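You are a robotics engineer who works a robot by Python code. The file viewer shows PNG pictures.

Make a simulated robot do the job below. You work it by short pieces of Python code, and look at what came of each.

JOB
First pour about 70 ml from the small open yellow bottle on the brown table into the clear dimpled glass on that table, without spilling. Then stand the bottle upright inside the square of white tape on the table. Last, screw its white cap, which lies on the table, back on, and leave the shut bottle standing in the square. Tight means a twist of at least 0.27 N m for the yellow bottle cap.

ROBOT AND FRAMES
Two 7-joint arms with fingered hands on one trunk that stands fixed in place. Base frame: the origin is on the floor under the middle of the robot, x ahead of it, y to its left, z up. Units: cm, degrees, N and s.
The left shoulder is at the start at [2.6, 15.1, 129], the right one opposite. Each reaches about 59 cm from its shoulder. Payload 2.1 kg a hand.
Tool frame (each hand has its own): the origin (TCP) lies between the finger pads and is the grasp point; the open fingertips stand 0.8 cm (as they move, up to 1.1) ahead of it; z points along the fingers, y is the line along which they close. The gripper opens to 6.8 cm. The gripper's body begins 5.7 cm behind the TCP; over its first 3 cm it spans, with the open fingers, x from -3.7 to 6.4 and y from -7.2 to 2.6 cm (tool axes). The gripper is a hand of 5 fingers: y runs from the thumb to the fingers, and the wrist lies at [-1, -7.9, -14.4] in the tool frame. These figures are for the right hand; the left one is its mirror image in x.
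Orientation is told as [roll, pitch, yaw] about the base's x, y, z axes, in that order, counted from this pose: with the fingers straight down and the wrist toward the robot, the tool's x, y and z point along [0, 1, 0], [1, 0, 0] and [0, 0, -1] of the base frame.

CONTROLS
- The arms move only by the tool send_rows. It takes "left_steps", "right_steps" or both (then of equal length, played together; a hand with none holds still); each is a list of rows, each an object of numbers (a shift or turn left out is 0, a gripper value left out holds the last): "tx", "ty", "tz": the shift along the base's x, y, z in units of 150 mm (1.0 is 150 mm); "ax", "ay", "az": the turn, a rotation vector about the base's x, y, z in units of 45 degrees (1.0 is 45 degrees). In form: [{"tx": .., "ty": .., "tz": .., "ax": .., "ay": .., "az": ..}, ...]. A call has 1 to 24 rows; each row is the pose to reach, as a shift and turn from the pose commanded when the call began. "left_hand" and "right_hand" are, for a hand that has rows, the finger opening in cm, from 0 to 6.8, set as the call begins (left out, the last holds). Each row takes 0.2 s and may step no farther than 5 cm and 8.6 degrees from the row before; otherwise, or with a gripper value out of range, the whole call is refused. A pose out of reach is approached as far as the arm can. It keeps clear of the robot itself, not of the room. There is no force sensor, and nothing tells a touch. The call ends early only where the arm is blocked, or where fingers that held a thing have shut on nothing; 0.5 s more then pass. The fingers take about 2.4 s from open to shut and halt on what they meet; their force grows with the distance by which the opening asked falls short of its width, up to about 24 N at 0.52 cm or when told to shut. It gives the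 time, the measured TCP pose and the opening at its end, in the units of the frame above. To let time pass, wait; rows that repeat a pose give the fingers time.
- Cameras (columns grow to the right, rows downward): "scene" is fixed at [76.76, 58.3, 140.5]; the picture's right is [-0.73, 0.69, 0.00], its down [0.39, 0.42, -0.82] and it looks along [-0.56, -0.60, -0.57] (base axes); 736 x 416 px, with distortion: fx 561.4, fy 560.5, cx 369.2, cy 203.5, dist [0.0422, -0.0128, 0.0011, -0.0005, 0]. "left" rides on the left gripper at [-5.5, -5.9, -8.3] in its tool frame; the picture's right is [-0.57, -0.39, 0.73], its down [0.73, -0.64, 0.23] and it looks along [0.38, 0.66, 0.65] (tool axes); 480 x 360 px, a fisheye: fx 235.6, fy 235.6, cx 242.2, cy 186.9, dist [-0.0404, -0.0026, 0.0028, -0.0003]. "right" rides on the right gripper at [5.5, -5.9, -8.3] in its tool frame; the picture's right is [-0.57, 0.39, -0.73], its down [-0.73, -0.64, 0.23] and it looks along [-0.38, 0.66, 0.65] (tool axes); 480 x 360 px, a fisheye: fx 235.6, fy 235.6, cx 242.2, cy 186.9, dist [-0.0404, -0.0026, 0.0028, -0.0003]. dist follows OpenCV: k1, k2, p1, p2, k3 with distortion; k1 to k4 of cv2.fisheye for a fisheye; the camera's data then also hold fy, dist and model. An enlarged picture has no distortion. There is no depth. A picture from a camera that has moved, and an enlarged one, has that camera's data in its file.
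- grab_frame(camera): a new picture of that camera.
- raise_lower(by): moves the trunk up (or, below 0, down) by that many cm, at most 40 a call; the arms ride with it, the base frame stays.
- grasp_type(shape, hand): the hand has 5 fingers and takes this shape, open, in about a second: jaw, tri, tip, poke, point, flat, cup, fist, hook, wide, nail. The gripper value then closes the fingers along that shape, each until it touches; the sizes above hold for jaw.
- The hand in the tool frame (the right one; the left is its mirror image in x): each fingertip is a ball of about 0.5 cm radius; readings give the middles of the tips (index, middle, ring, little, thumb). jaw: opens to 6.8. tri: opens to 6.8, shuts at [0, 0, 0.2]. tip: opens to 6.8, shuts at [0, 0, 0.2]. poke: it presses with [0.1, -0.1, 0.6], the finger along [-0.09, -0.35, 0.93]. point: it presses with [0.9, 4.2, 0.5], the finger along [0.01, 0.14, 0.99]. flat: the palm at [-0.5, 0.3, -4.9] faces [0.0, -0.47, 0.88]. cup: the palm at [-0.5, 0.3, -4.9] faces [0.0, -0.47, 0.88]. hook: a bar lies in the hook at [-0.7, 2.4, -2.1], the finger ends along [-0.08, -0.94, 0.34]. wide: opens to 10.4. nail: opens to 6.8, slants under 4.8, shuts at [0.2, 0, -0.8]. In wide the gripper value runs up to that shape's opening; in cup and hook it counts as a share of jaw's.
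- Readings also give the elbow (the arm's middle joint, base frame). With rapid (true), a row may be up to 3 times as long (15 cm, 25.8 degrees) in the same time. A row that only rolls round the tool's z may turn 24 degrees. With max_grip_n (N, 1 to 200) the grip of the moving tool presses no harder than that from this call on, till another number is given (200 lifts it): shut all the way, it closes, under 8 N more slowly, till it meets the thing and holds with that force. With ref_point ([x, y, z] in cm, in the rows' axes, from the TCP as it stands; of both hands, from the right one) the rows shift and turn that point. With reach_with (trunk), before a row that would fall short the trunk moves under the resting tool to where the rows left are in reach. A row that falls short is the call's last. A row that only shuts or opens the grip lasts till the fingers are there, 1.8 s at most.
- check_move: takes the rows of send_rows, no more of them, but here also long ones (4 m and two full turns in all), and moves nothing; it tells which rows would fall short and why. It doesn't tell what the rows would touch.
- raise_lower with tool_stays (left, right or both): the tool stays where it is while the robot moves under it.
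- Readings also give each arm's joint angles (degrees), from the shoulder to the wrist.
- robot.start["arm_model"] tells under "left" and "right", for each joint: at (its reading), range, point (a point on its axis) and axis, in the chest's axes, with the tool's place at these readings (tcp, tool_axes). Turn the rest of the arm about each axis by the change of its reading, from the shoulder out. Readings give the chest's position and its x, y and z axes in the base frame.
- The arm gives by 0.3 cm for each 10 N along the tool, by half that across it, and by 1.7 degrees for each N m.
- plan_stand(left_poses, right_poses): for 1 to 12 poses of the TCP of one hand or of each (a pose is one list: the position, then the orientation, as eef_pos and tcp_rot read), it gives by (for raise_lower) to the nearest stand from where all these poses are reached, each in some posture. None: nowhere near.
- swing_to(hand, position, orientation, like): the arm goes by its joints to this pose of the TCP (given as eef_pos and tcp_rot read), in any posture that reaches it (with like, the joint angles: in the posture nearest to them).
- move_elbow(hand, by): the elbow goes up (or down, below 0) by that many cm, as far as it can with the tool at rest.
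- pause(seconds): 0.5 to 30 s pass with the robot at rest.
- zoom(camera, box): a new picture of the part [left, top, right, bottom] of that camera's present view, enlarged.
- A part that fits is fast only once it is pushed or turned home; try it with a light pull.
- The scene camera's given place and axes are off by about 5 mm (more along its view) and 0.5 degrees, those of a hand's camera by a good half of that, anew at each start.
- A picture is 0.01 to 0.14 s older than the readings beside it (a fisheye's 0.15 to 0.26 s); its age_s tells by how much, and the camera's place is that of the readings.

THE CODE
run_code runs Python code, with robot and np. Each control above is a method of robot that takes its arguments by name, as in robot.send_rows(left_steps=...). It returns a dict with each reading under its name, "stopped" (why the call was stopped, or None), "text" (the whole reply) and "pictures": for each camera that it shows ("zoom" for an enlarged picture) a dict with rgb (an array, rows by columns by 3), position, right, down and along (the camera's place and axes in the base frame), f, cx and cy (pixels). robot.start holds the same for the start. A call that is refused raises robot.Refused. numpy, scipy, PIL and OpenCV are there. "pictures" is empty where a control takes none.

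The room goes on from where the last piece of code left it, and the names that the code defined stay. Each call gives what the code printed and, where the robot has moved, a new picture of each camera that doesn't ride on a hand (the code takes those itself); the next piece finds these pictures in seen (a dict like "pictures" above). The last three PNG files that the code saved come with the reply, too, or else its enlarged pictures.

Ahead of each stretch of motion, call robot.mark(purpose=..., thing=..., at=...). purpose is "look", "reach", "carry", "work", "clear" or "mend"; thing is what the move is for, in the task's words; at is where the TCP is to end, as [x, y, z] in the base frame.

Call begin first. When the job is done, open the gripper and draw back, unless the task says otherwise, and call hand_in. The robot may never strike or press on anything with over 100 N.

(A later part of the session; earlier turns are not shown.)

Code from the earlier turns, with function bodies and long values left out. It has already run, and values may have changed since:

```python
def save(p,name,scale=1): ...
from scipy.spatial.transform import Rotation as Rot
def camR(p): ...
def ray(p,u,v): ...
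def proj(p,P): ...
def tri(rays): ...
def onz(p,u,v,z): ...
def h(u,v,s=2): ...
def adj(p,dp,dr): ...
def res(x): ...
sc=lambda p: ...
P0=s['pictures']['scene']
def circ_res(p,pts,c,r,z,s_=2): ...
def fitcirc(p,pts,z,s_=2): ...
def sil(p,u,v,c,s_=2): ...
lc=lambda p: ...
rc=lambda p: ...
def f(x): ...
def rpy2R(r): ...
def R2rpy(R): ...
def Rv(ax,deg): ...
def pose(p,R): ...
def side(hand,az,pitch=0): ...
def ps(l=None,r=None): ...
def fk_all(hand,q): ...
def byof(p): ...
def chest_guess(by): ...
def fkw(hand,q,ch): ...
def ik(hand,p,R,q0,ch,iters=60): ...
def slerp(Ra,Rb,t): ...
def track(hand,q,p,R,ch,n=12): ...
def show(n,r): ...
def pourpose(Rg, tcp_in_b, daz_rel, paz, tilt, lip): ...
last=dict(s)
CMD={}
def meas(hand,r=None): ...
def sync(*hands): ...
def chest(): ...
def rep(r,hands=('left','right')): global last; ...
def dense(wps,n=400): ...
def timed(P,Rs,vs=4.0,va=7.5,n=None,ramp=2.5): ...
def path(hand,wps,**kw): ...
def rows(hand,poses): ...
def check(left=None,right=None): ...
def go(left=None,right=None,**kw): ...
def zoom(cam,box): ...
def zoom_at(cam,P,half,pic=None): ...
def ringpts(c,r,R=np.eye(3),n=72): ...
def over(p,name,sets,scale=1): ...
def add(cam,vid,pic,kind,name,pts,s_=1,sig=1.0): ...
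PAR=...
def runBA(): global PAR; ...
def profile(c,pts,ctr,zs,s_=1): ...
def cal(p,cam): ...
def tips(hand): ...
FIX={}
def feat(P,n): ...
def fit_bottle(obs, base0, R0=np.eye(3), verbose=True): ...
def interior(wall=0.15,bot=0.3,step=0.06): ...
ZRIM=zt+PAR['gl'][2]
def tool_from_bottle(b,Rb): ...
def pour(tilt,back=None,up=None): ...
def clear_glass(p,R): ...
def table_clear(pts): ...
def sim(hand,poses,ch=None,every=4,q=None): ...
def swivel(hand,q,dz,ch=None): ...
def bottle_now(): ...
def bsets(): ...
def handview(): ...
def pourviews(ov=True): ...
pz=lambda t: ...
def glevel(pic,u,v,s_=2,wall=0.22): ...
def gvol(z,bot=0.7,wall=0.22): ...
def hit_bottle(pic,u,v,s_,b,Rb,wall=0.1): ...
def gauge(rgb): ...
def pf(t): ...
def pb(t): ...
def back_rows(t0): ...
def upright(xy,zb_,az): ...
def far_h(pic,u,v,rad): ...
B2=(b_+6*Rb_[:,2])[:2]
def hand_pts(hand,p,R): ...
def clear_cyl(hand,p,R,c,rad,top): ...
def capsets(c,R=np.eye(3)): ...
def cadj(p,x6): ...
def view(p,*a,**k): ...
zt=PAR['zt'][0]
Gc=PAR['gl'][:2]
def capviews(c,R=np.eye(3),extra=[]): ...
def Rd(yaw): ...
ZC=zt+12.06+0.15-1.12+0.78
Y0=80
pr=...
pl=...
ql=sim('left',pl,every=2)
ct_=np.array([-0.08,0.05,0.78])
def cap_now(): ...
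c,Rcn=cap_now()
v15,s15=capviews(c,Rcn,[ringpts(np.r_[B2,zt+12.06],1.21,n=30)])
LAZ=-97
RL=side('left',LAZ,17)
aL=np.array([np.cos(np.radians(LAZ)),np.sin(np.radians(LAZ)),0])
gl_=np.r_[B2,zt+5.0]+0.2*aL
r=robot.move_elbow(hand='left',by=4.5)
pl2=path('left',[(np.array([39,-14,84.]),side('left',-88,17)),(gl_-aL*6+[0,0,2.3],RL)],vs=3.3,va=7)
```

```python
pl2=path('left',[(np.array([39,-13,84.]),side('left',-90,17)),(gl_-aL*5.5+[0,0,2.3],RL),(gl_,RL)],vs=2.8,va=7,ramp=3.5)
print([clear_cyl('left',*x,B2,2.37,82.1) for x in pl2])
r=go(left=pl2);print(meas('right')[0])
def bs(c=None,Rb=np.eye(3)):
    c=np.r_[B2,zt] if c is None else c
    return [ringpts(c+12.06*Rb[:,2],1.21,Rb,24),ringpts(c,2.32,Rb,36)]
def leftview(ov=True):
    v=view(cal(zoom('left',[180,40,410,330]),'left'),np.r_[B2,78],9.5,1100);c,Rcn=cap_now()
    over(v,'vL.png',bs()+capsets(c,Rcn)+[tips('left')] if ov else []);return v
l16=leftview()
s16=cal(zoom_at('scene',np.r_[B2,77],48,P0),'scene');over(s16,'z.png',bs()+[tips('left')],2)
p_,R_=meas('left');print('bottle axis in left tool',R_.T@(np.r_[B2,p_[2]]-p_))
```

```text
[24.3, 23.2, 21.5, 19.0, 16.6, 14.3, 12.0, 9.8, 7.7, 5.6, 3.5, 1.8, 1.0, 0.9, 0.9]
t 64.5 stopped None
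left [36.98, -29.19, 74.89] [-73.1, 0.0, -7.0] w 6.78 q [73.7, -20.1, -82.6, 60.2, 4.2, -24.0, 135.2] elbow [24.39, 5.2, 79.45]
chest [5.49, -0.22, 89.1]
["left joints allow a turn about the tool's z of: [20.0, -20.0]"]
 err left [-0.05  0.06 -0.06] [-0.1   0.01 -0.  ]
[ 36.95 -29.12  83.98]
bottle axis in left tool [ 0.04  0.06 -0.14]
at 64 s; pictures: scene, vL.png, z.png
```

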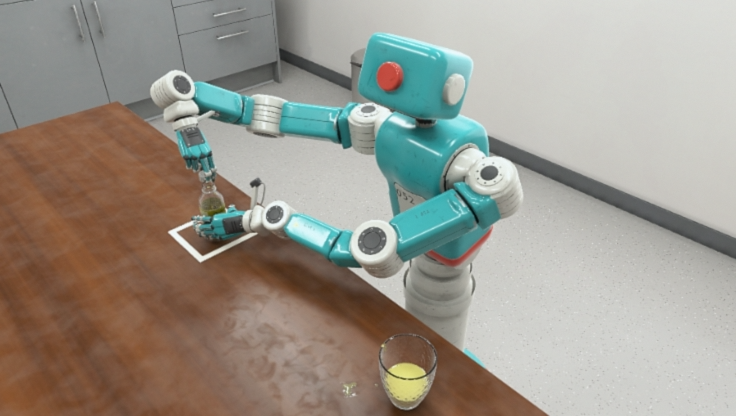

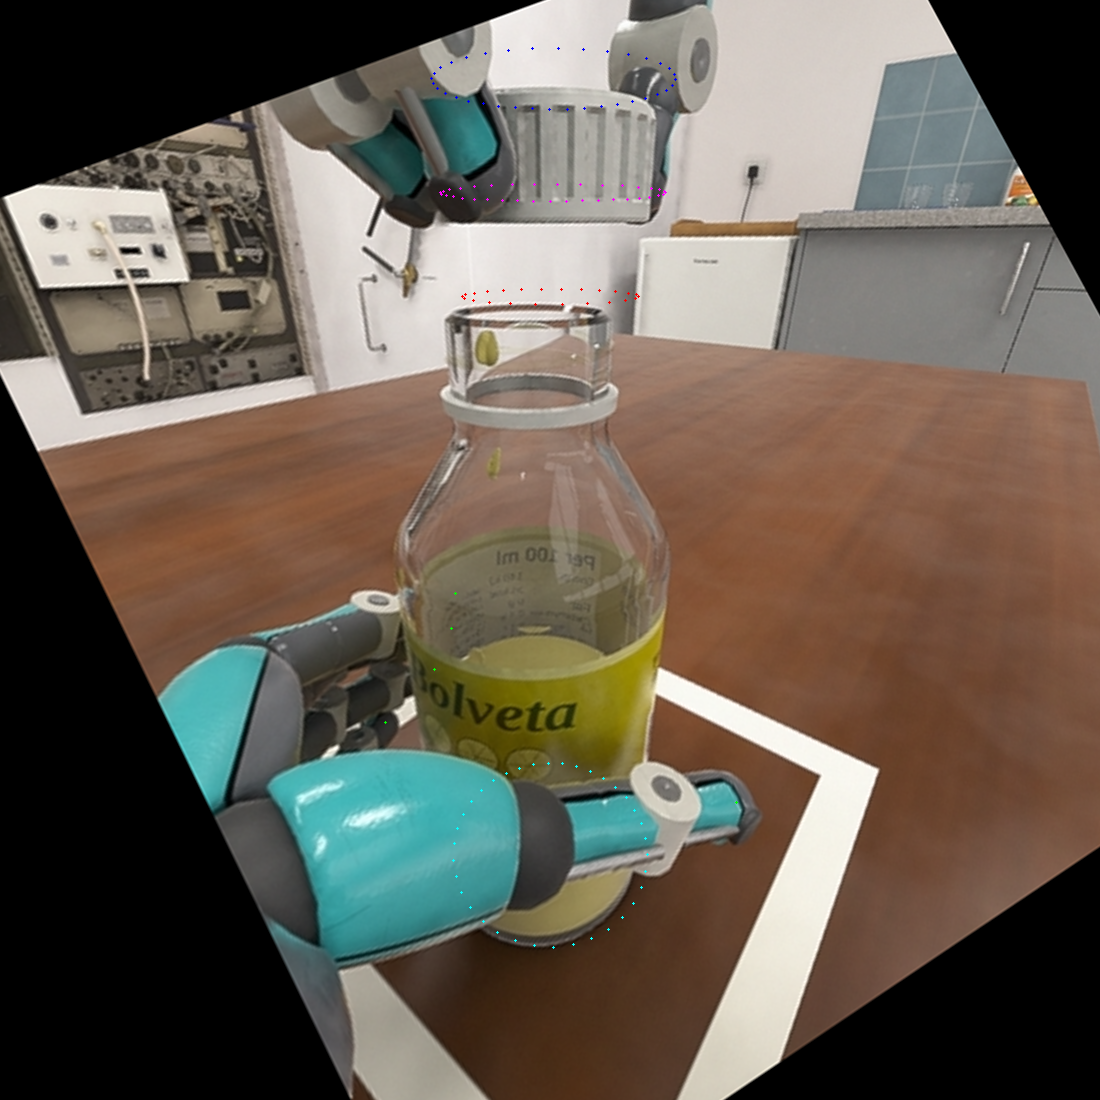

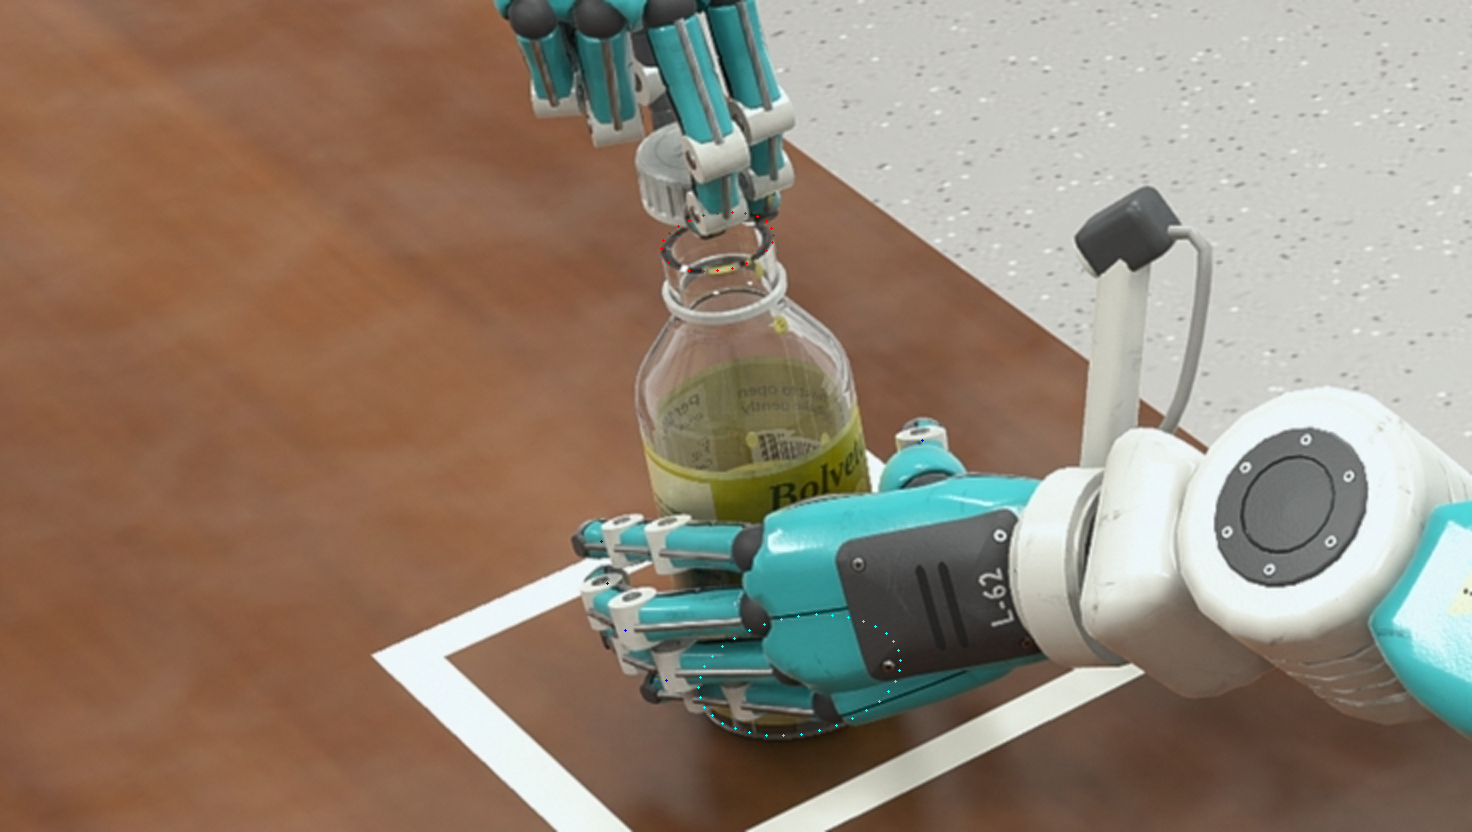

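```python
raw=lambda p,cam:cadj(p,-np.array(PAR[cam]))
PAR['b2']=list(B2)
_feat2=feat
def feat(P,n):
    z=P['zt'][0]
    if n=='mouth2': return np.r_[P['b2'],z+P['bot'][2]],P['bot'][3]
    if n=='bbase2': return np.r_[P['b2'],z+.03],P['bot'][4]
    if n=='body2': return np.r_[P['b2'],z],P['bot'][5]
    return _feat2(P,n)
l16r=raw(l16,'left');v15r=raw(v15,'right');s15r=raw(s15,'scene');s16r=raw(s16,'scene')
T=tips('left');FIX.update(l4t=T[4],l4l=T[3],l4i=T[0])
add('left','l4',l16r,'ci','mouth2',[(444,319),(480,307),(528,304),(575,305),(611,315),(528,329)],1,3)
add('left','l4',l16r,'si','body2',[(401,610),(412,690),(421,745),(666,610),(657,685),(647,750)],1,2)
add('left','l4',l16r,'ci','bbase2',[(490,936),(540,948),(590,936),(620,905)],1,2)
add('left','l4',l16r,'pt','A',[(879,769)],1,1.5)
add('left','l4',l16r,'pt','l4t',[(722,805)],1,6);add('left','l4',l16r,'pt','l4l',[(384,725)],1,6)
add('scene',None,s16r,'pt','l4i',[(593,539)],2,2.5)
add('scene',None,s15r,'ci','mouth2',[(700,586),(718,555),(879,566),(860,600),(790,621),(725,612)],2,1.5)
add('right','r4',v15r,'ci','mouth2',[(331,640),(360,697),(410,726),(470,736),(530,724),(580,690)],1,4)
runBA();zt=PAR['zt'][0];B2=PAR['b2'];HB=PAR['bot'][2]
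p_,R_=meas('left');print('bottle axis in left tool',R_.T@(np.r_[B2,p_[2]]-p_))
```

```text
zt [69.97] +- [0.04]
A [ 31.04 -36.56] +- [0.03 0.05]
B [ 31.04 -23.54] +- [0.04 0.04]
C [ 44.   -23.55] +- [0.05 0.05]
D [ 44.05 -36.53] +- [0.03 0.04]
cap [ 45.97 -41.03   1.11   1.41] +- [0.03 0.04 0.02 0.01]
bot [ 37.48 -39.93  12.04   1.2    2.32   2.36] +- [0.03 0.03 0.03 0.01 0.02 0.01]
gl [37.12 23.85  8.82  3.99  2.23] +- [0.08 0.06 0.06 0.02 0.05]
scene [ 0.02  0.16  0.67  0.24 -0.19 -0.23] +- [0.18 0.18 0.19 0.09 0.1  0.08]
left [ 0.28 -0.02 -0.28 -0.07  0.37 -0.11] +- [0.06 0.06 0.06 0.12 0.12 0.09]
right [ 0.24 -0.04  0.11  0.03  0.06 -0.  ] +- [0.05 0.04 0.06 0.11 0.11 0.12]
r0 [ 0.02 -0.02  0.02  0.06  0.08 -0.04] +- [0.05 0.05 0.05 0.08 0.08 0.09]
l0 [ 0.02  0.03  0.06 -0.07 -0.07  0.15] +- [0.05 0.05 0.05 0.09 0.08 0.09]
r1 [-0.08 -0.09 -0.04  0.06 -0.12  0.09] +- [0.04 0.04 0.04 0.08 0.09 0.09]
l1 [-0.03 -0.01  0.01  0.02 -0.03  0.01] +- [0.05 0.05 0.05 0.09 0.09 0.1 ]
r2 [ 0.05  0.04  0.03 -0.05  0.03 -0.03] +- [0.04 0.04 0.04 0.09 0.09 0.09]
r3 [ 0.03 -0.01 -0.    0.01  0.03 -0.01] +- [0.04 0.04 0.04 0.09 0.09 0.1 ]
b2 [ 37.11 -28.87] +- [0.03 0.04]
l4 [ 0.03 -0.01 -0.07  0.03  0.2  -0.18] +- [0.04 0.04 0.04 0.09 0.09 0.09]
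r4 [ 0.01  0.07 -0.01 -0.06  0.01 -0.01] +- [0.04 0.04 0.05 0.1  0.1  0.1 ]
cost 79.11341386196673 271
bottle axis in left tool [ 0.1   0.09 -0.32]
at 64 s; pictures: none, as the robot has not moved
```

```python
r=go(left=[CMD['left']],left_hand=0.0,max_grip_n=20);print(last['left_fingertips'],last['right_gripper_width'])
l17=leftview()
c,Rcn=cap_now()
v17,s17=capviews(c,Rcn,[ringpts(np.r_[B2,zt+HB],1.21,n=30)])
```

```text
t 66.4 stopped None
left [37.01, -29.18, 74.93] [-73.0, -0.1, -7.0] w 3.38 q [73.7, -20.1, -82.6, 60.2, 4.1, -24.0, 135.1] elbow [24.39, 5.2, 79.45]
chest [5.49, -0.22, 89.1]
["left joints allow a turn about the tool's z of: [20.0, -20.0]"]
 err left [-0.02  0.07 -0.02] [-0.01 -0.1  -0.  ]
[[-0.43, 2.38, 0.38], [0.66, 2.47, 0.3], [1.83, 2.6, -0.03], [2.92, 2.2, -0.84], [-0.1, -2.38, 0.17]] 1.99
at 66 s; pictures: scene, vL.png, vR.png, z.png
```

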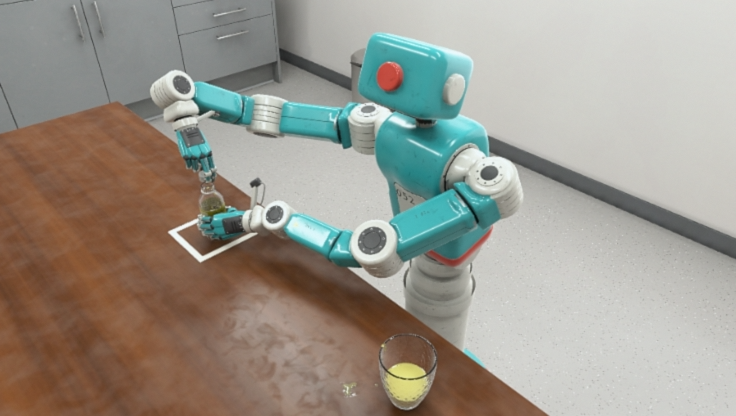

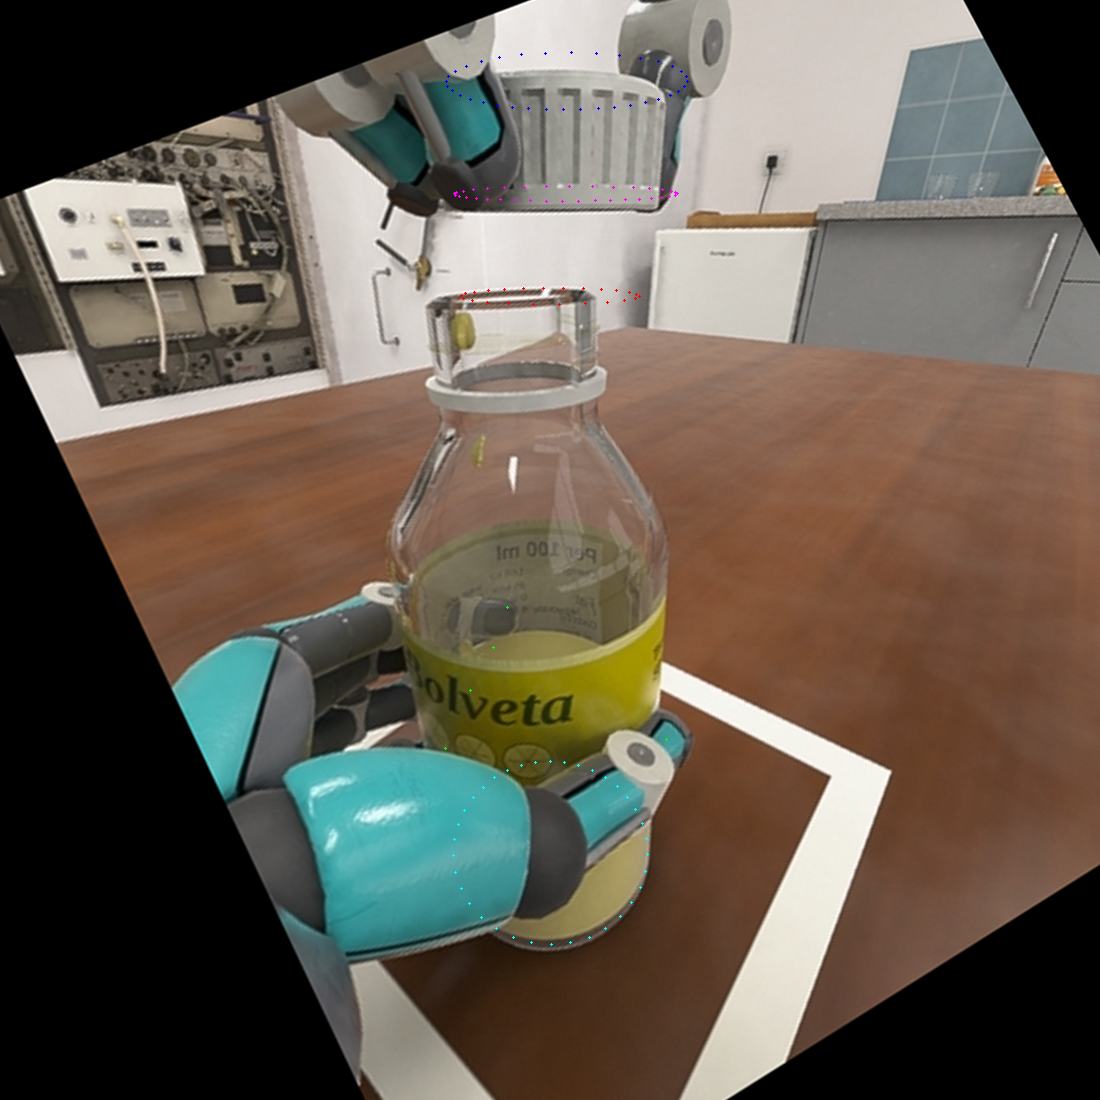

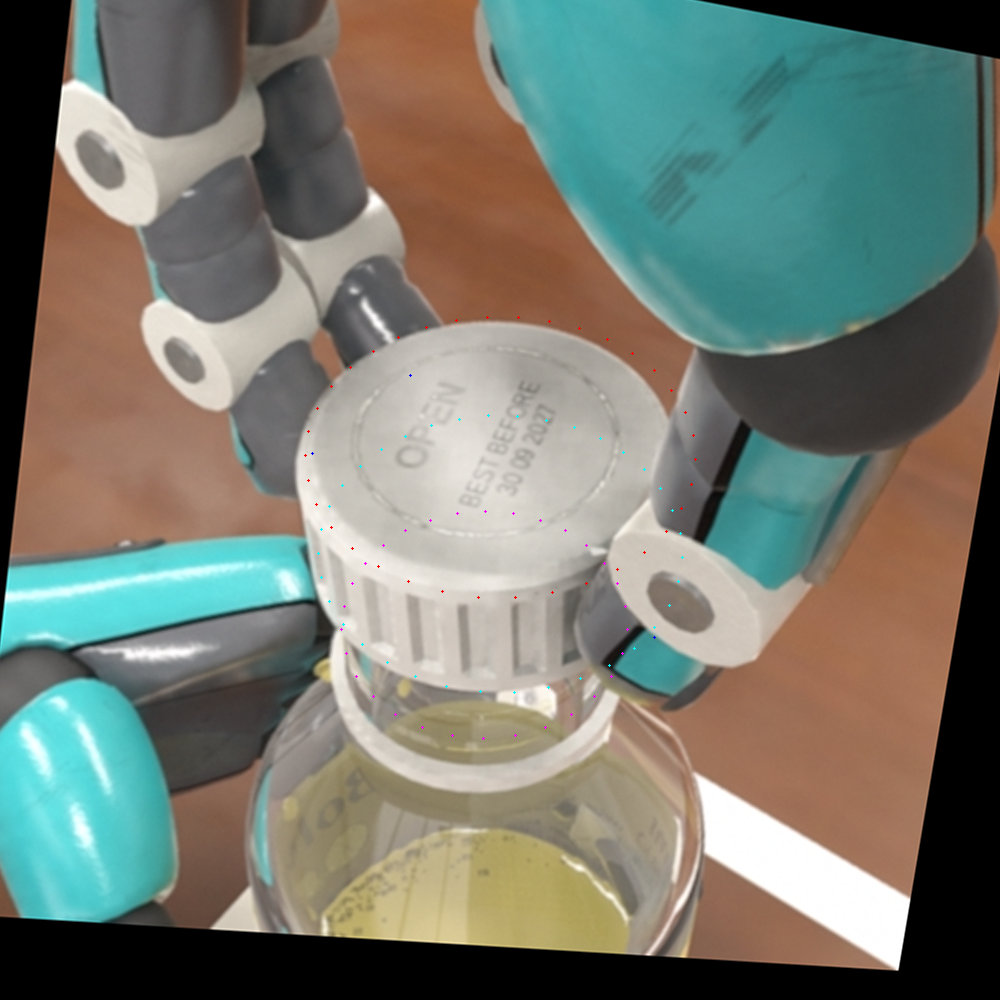

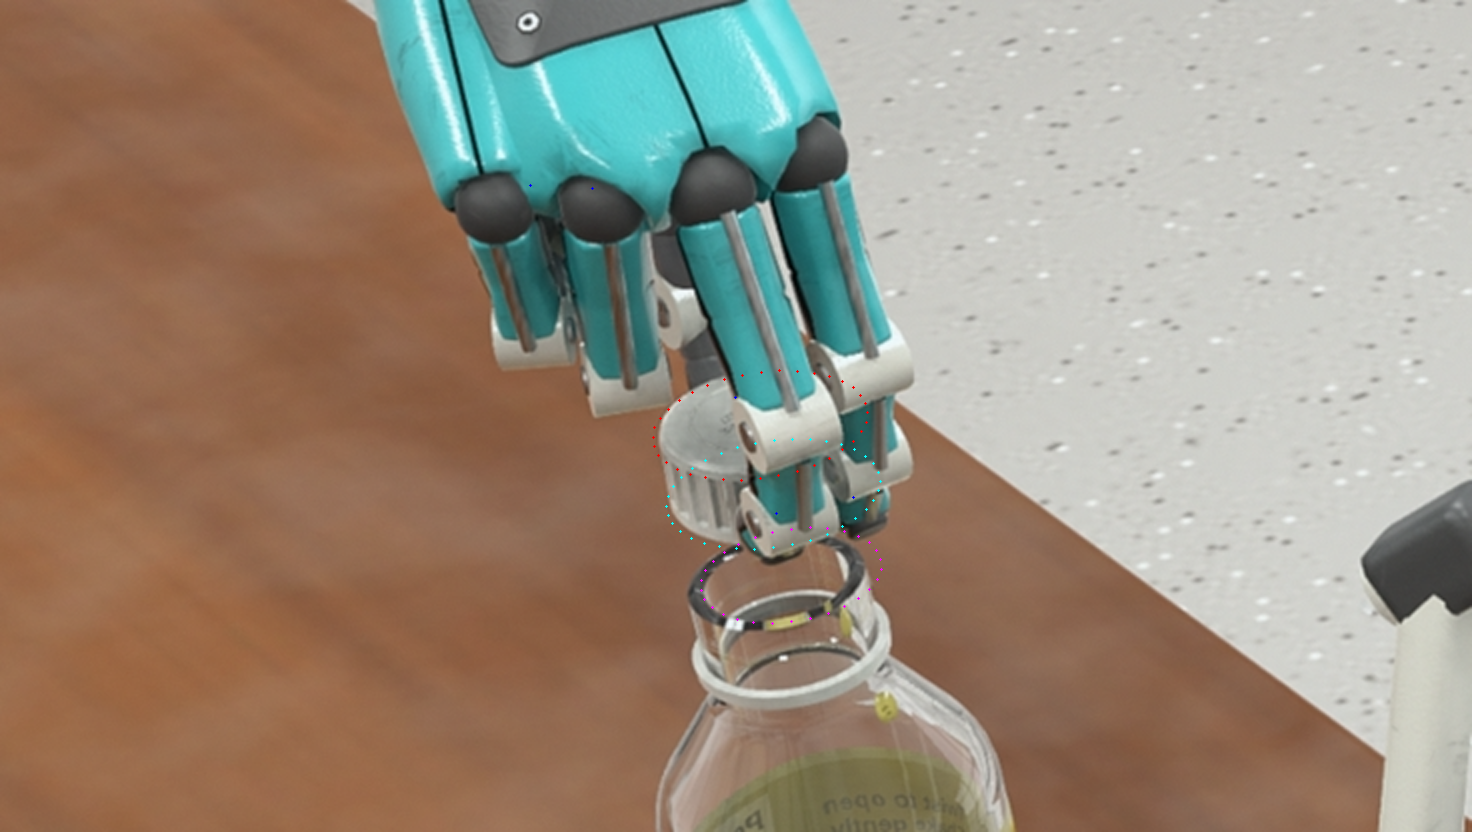

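```python
def neckview(sets=[],name='vN.png'):
    v=view(cal(zoom('left',[270,10,420,160]),'left'),np.r_[B2,82.3],3.2,1000);over(v,name,sets);return v
n17=neckview()
```

```text
at 66 s; pictures: vN.png
```

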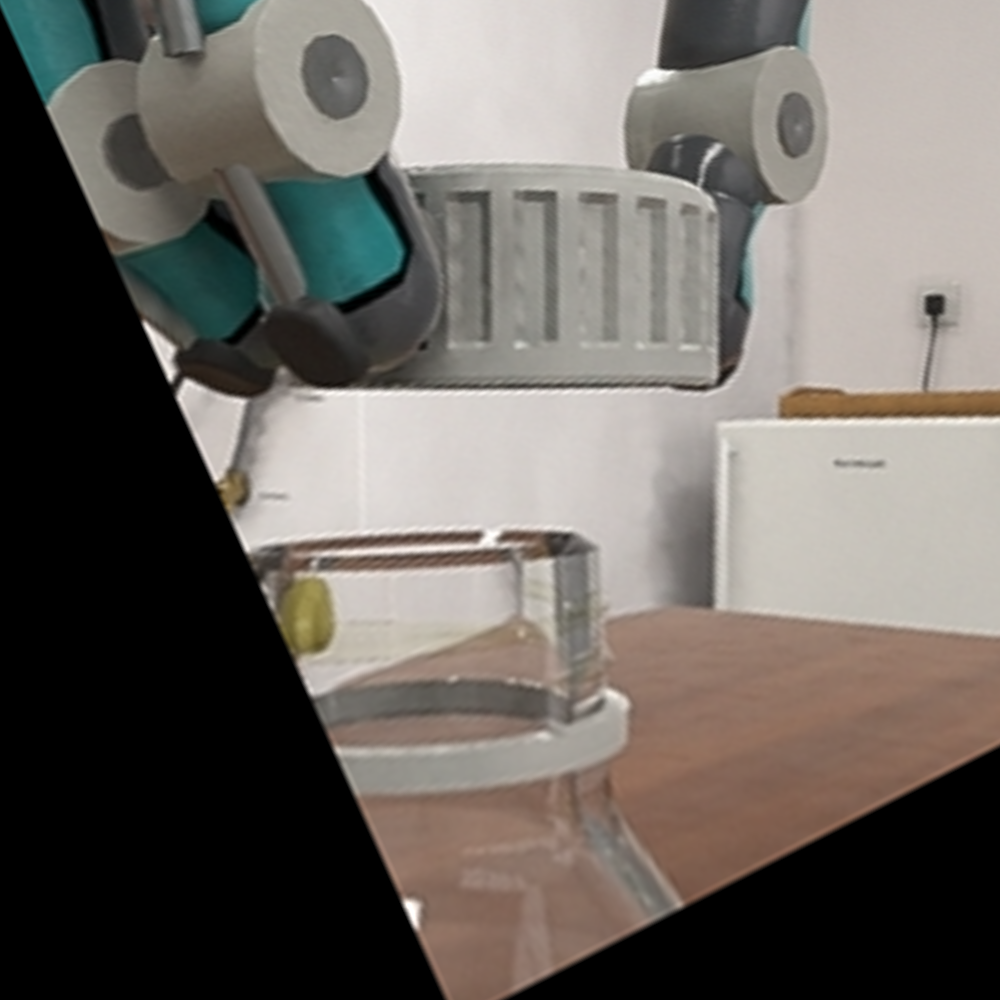

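```python
def neckview(sets=[],name='vN.png'):
    v=view(cal(zoom('left',[235,0,420,175]),'left'),np.r_[B2+[.3,0],82],3.2,1000);over(v,name,sets);return v
bb_,Rbb=fit_bottle([(l17,'ci',(HB,1.2),[(426,305),(465,292),(512,288),(560,287),(596,296),(512,307)],1,.04),
 (l17,'si',(0,2.36),[(396,610),(411,690),(422,745),(667,600),(660,685),(651,825)],1,.04),
 (l17,'ci',(.03,2.32),[(500,939),(545,951),(595,939),(630,905)],1,.05),
 (n17,'si',(0,1.2),[(600,570),(607,680)],1,.03),
 (v17,'ci',(10.75,1.35),[(333,690),(360,745),(410,780),(475,794),(540,782),(590,750),(615,705)],1,.03),
 (v17,'si',(0,2.36),[(247,850),(704,840)],1,.04),
 (s17,'ci',(HB,1.2),[(687,596),(703,564),(868,572),(848,608),(780,630),(715,622)],2,.04)],np.r_[B2,zt])
cc_,Rcc=fit_bottle([(n17,'ci',(0,1.41),[(400,388),(500,388),(600,388),(700,387)],1,.03),
 (n17,'si',(0,1.41),[(719,220),(720,370)],1,.03),
 (n17,'ci',(1.2,1.33),[(430,166),(520,162),(620,168),(690,184)],1,.05),
 (v17,'ci',(0,1.41),[(325,610),(365,658),(420,683),(480,691),(540,683),(580,667)],1,.03),
 (v17,'si',(0,1.41),[(298,490),(311,570)],1,.03),
 (v17,'ci',(1.2,0.97),[(352,440),(400,370),(487,346),(570,366),(619,438),(575,513),(487,536),(400,514)],1,.03),
 (s17,'si',(0,1.41),[(660,450),(671,505)],2,.04),(s17,'ci',(0,1.41),[(690,531),(730,542)],2,.04)],c,Rcn)
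M=bb_+HB*Rbb[:,2];print('mouth',M,'cap',cc_,'diff',M-cc_)
p_,R_=meas('right');print('cap in tool',R_.T@(cc_-p_),R_.T@Rcc[:,2]*100)
n17b=neckview([ringpts(M,1.2,Rbb,36),ringpts(bb_+10.75*Rbb[:,2],1.35,Rbb,36),ringpts(bb_+11*Rbb[:,2],1.35,Rbb,36),ringpts(cc_,1.41,Rcc,36)])
```

```text
base [ 37.05 -28.67  70.02] axis [ 3.27  0.93 99.94] mouth [ 37.45 -28.56  82.05] res [ 2.3 -0.4 -0.1 -0.1  0.7  1.7  0.   0.3  0.2 -0.4 -0.4  0.9 -0.7 -0.1  0.3 -0.  -3.7 -2.9  0.4  1.   1.4  1.7  1.3  0.7 -0.9  0.9 -0.6  1.4  3.2
 -0.3 -1.3 -3.  -3.3]
base [ 37.11 -28.9   83.06] axis [-4.44 -1.83 99.88] mouth [ 36.57 -29.12  95.09] res [-1.9 -0.6  0.4  0.1 -3.5 -1.6  1.9  1.3  1.   1.1  0.2  1.2  0.9  0.6  0.4  0.1 -0.3 -0.  -0.  -0.3 -0.2  0.5  1.  -0.  -1.4 -1.4 -0.1 -0.8 -4.3
 -5.7]
mouth [ 37.45 -28.56  82.05] cap [ 37.11 -28.9   83.06] diff [ 0.34  0.34 -1.01]
cap in tool [-0.12  0.24  0.92] [  4.06  -2.57 -99.88]
at 66 s; pictures: vN.png
```

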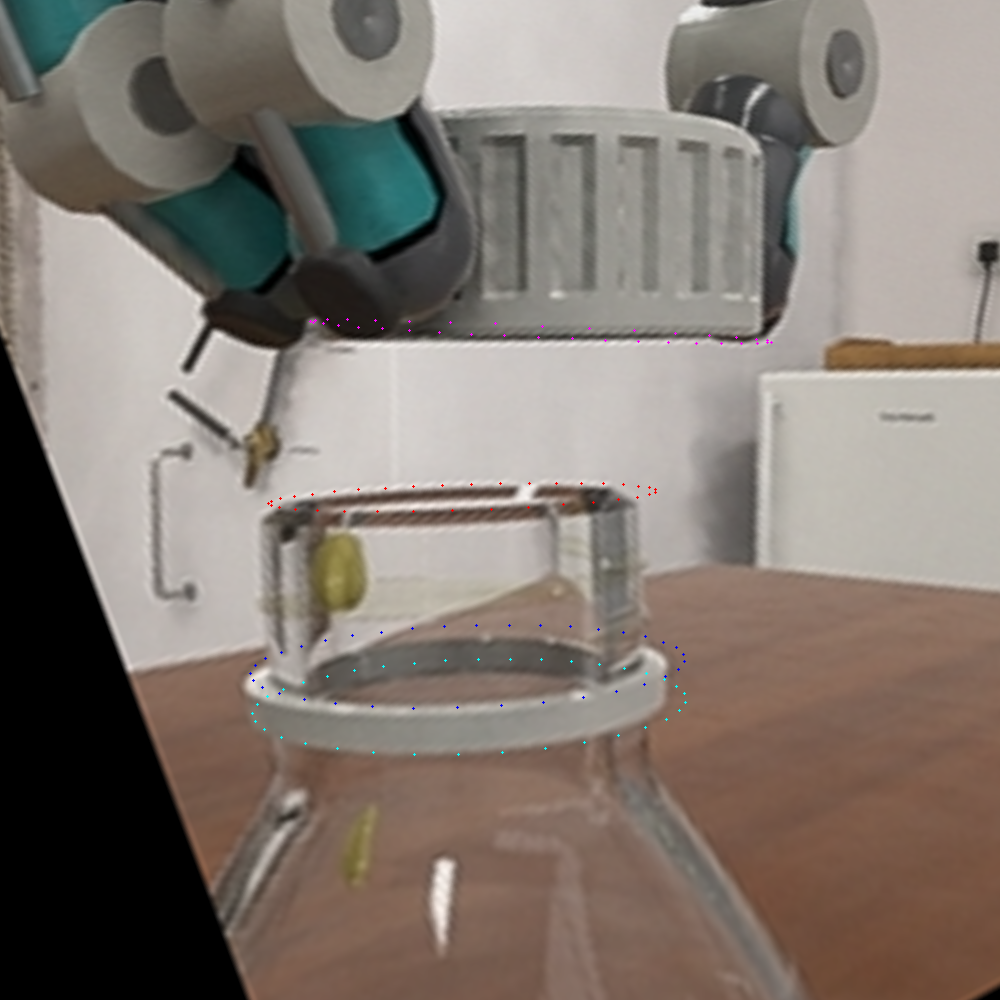

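```python
AX=np.array([0.034,0.018,1.]);AX/=np.linalg.norm(AX)
Rtilt=Rot.from_rotvec(np.cross([0,0,1],AX)).as_matrix()
ct_=np.array([-0.02,0.07,0.88])
C0_=CMD['right'][0]+CMD['right'][1]@ct_+np.array([0.43,0.44,-1.05])   # commanded cap-bottom point when level with the mouth
def cappose(yaw,depth,shift=np.zeros(3)):
    R=Rtilt@Rd(yaw);return C0_+shift-AX*depth-R@ct_,R
robot.mark(purpose='carry',thing='white cap',at=[float(v) for v in cappose(Y0,0.7)[0].round(1)])
r=go(right=path('right',[cappose(Y0,-0.6),cappose(Y0,-0.1)],n=4,ramp=1.5))
n18=neckview()
c,Rcn=cap_now();v18,s18=capviews(c,Rcn)
```

```text
t 67.6 stopped None
right [37.51, -28.65, 83.01] [1.7, 1.4, 80.1] w 2.0 q [93.8, 60.7, -46.4, 66.4, 107.6, -110.7, -64.1] elbow [19.19, -33.05, 88.46]
chest [5.49, -0.22, 89.1]
["right joints allow a turn about the tool's z of: [220.0, -10.0]"]
 err right [-0.01 -0.06 -0.07] [-0.05 -0.03  0.08]
at 68 s; pictures: scene, vN.png, vR.png, z.png
```

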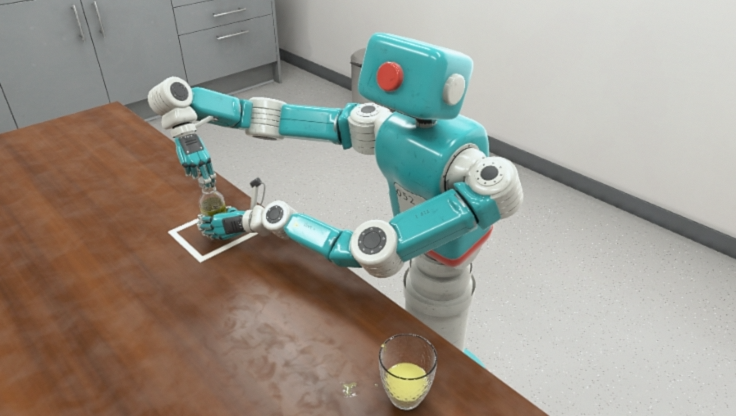

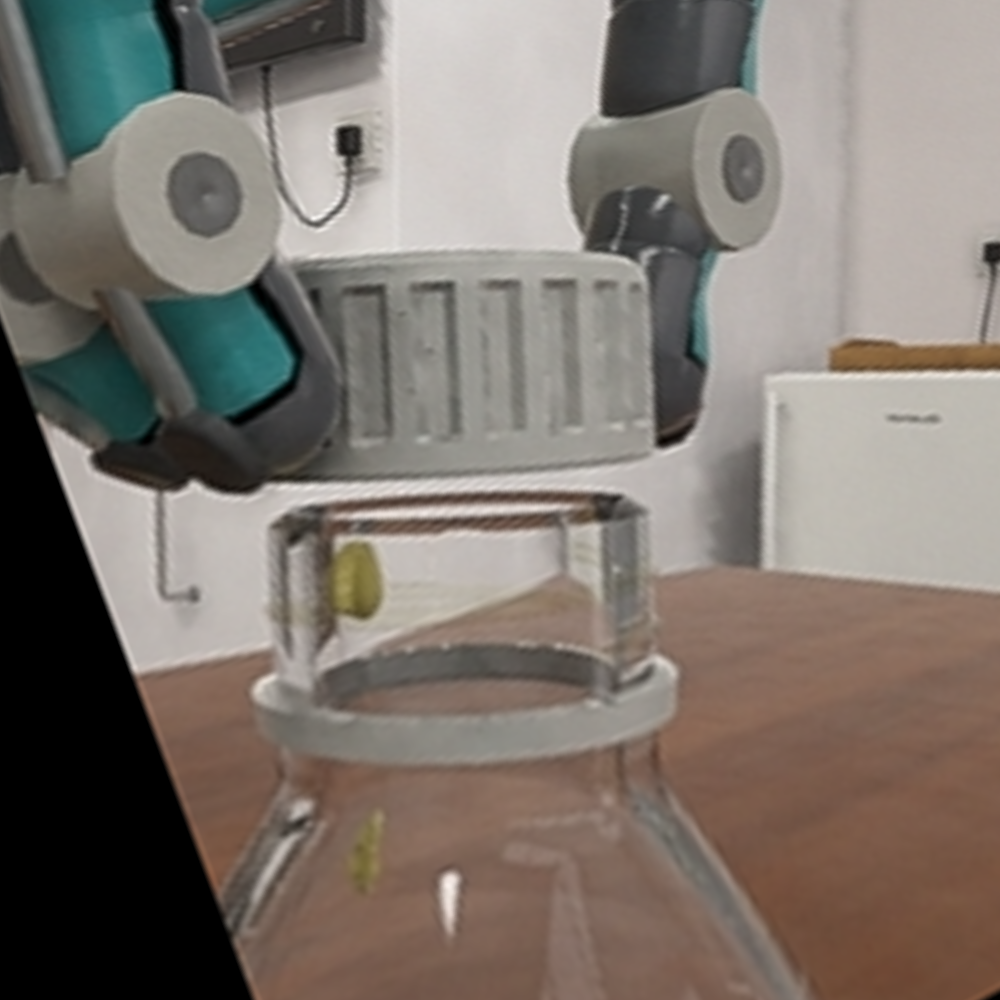

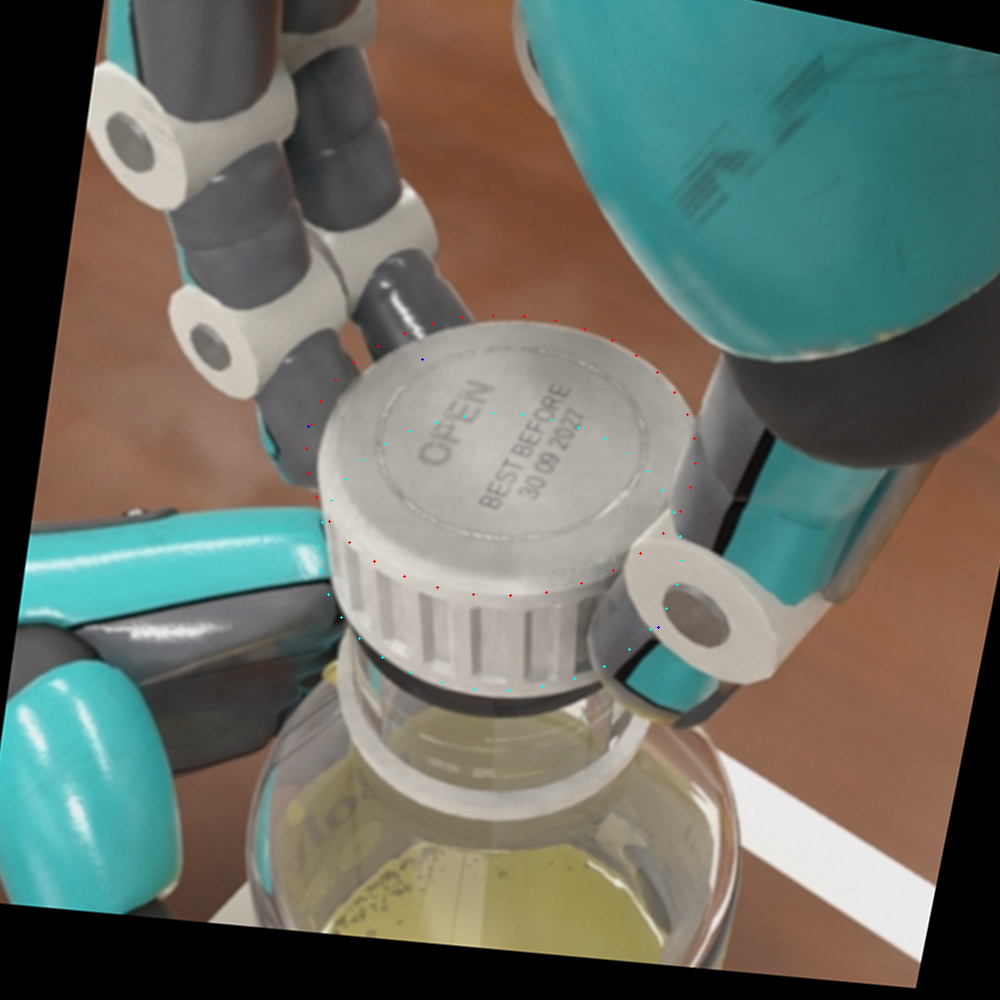

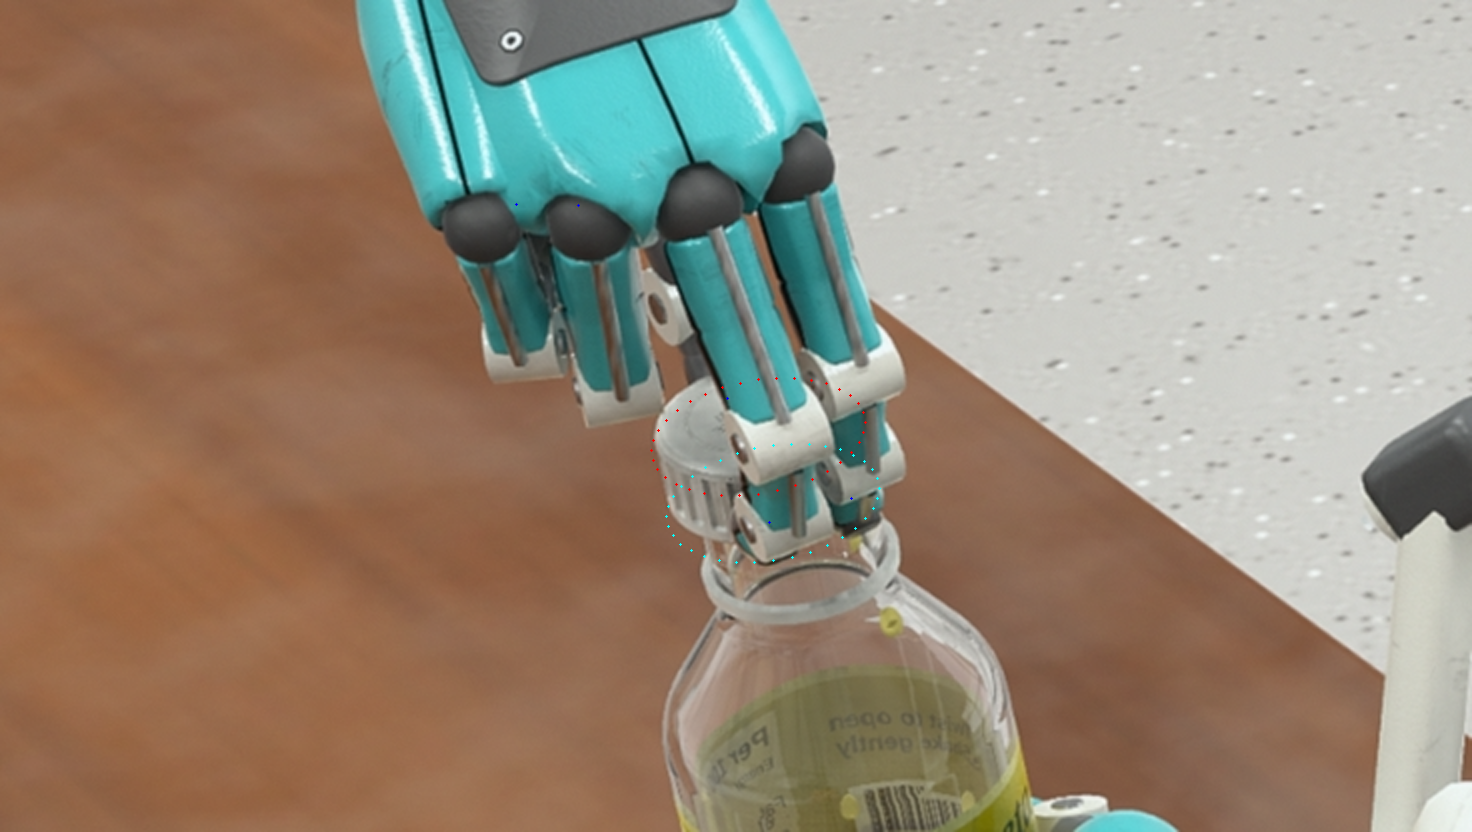

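```python
C0_=C0_+np.array([-0.165,-0.025,-0.15])
r=go(right=[cappose(Y0,d) for d in(-0.15,0.05,0.35,0.6,0.7)]);print(last['right_fingertips'],meas('left')[0])
n19=neckview()
c,Rcn=cap_now();v19,s19=capviews(c,Rcn)
```

```text
t 69.1 stopped None
right [37.34, -28.75, 82.22] [1.7, 1.1, 80.0] w 2.03 q [91.3, 62.0, -46.0, 68.3, 108.3, -109.1, -64.5] elbow [19.19, -33.49, 87.95]
chest [5.3, -0.1, 89.08]
["right joints allow a turn about the tool's z of: [220.0, -10.0]"]
 err right [ 0.02 -0.12  0.09] [ 0.24 -0.08 -0.02]
[[0.67, 1.54, 0.23], [-0.47, 1.5, 0.21], [-1.58, -0.33, -4.3], [-2.38, -0.24, -4.65], [0.1, -1.68, 0.19]] [ 36.95 -29.19  74.93]
at 69 s; pictures: scene, vN.png, vR.png, z.png
```

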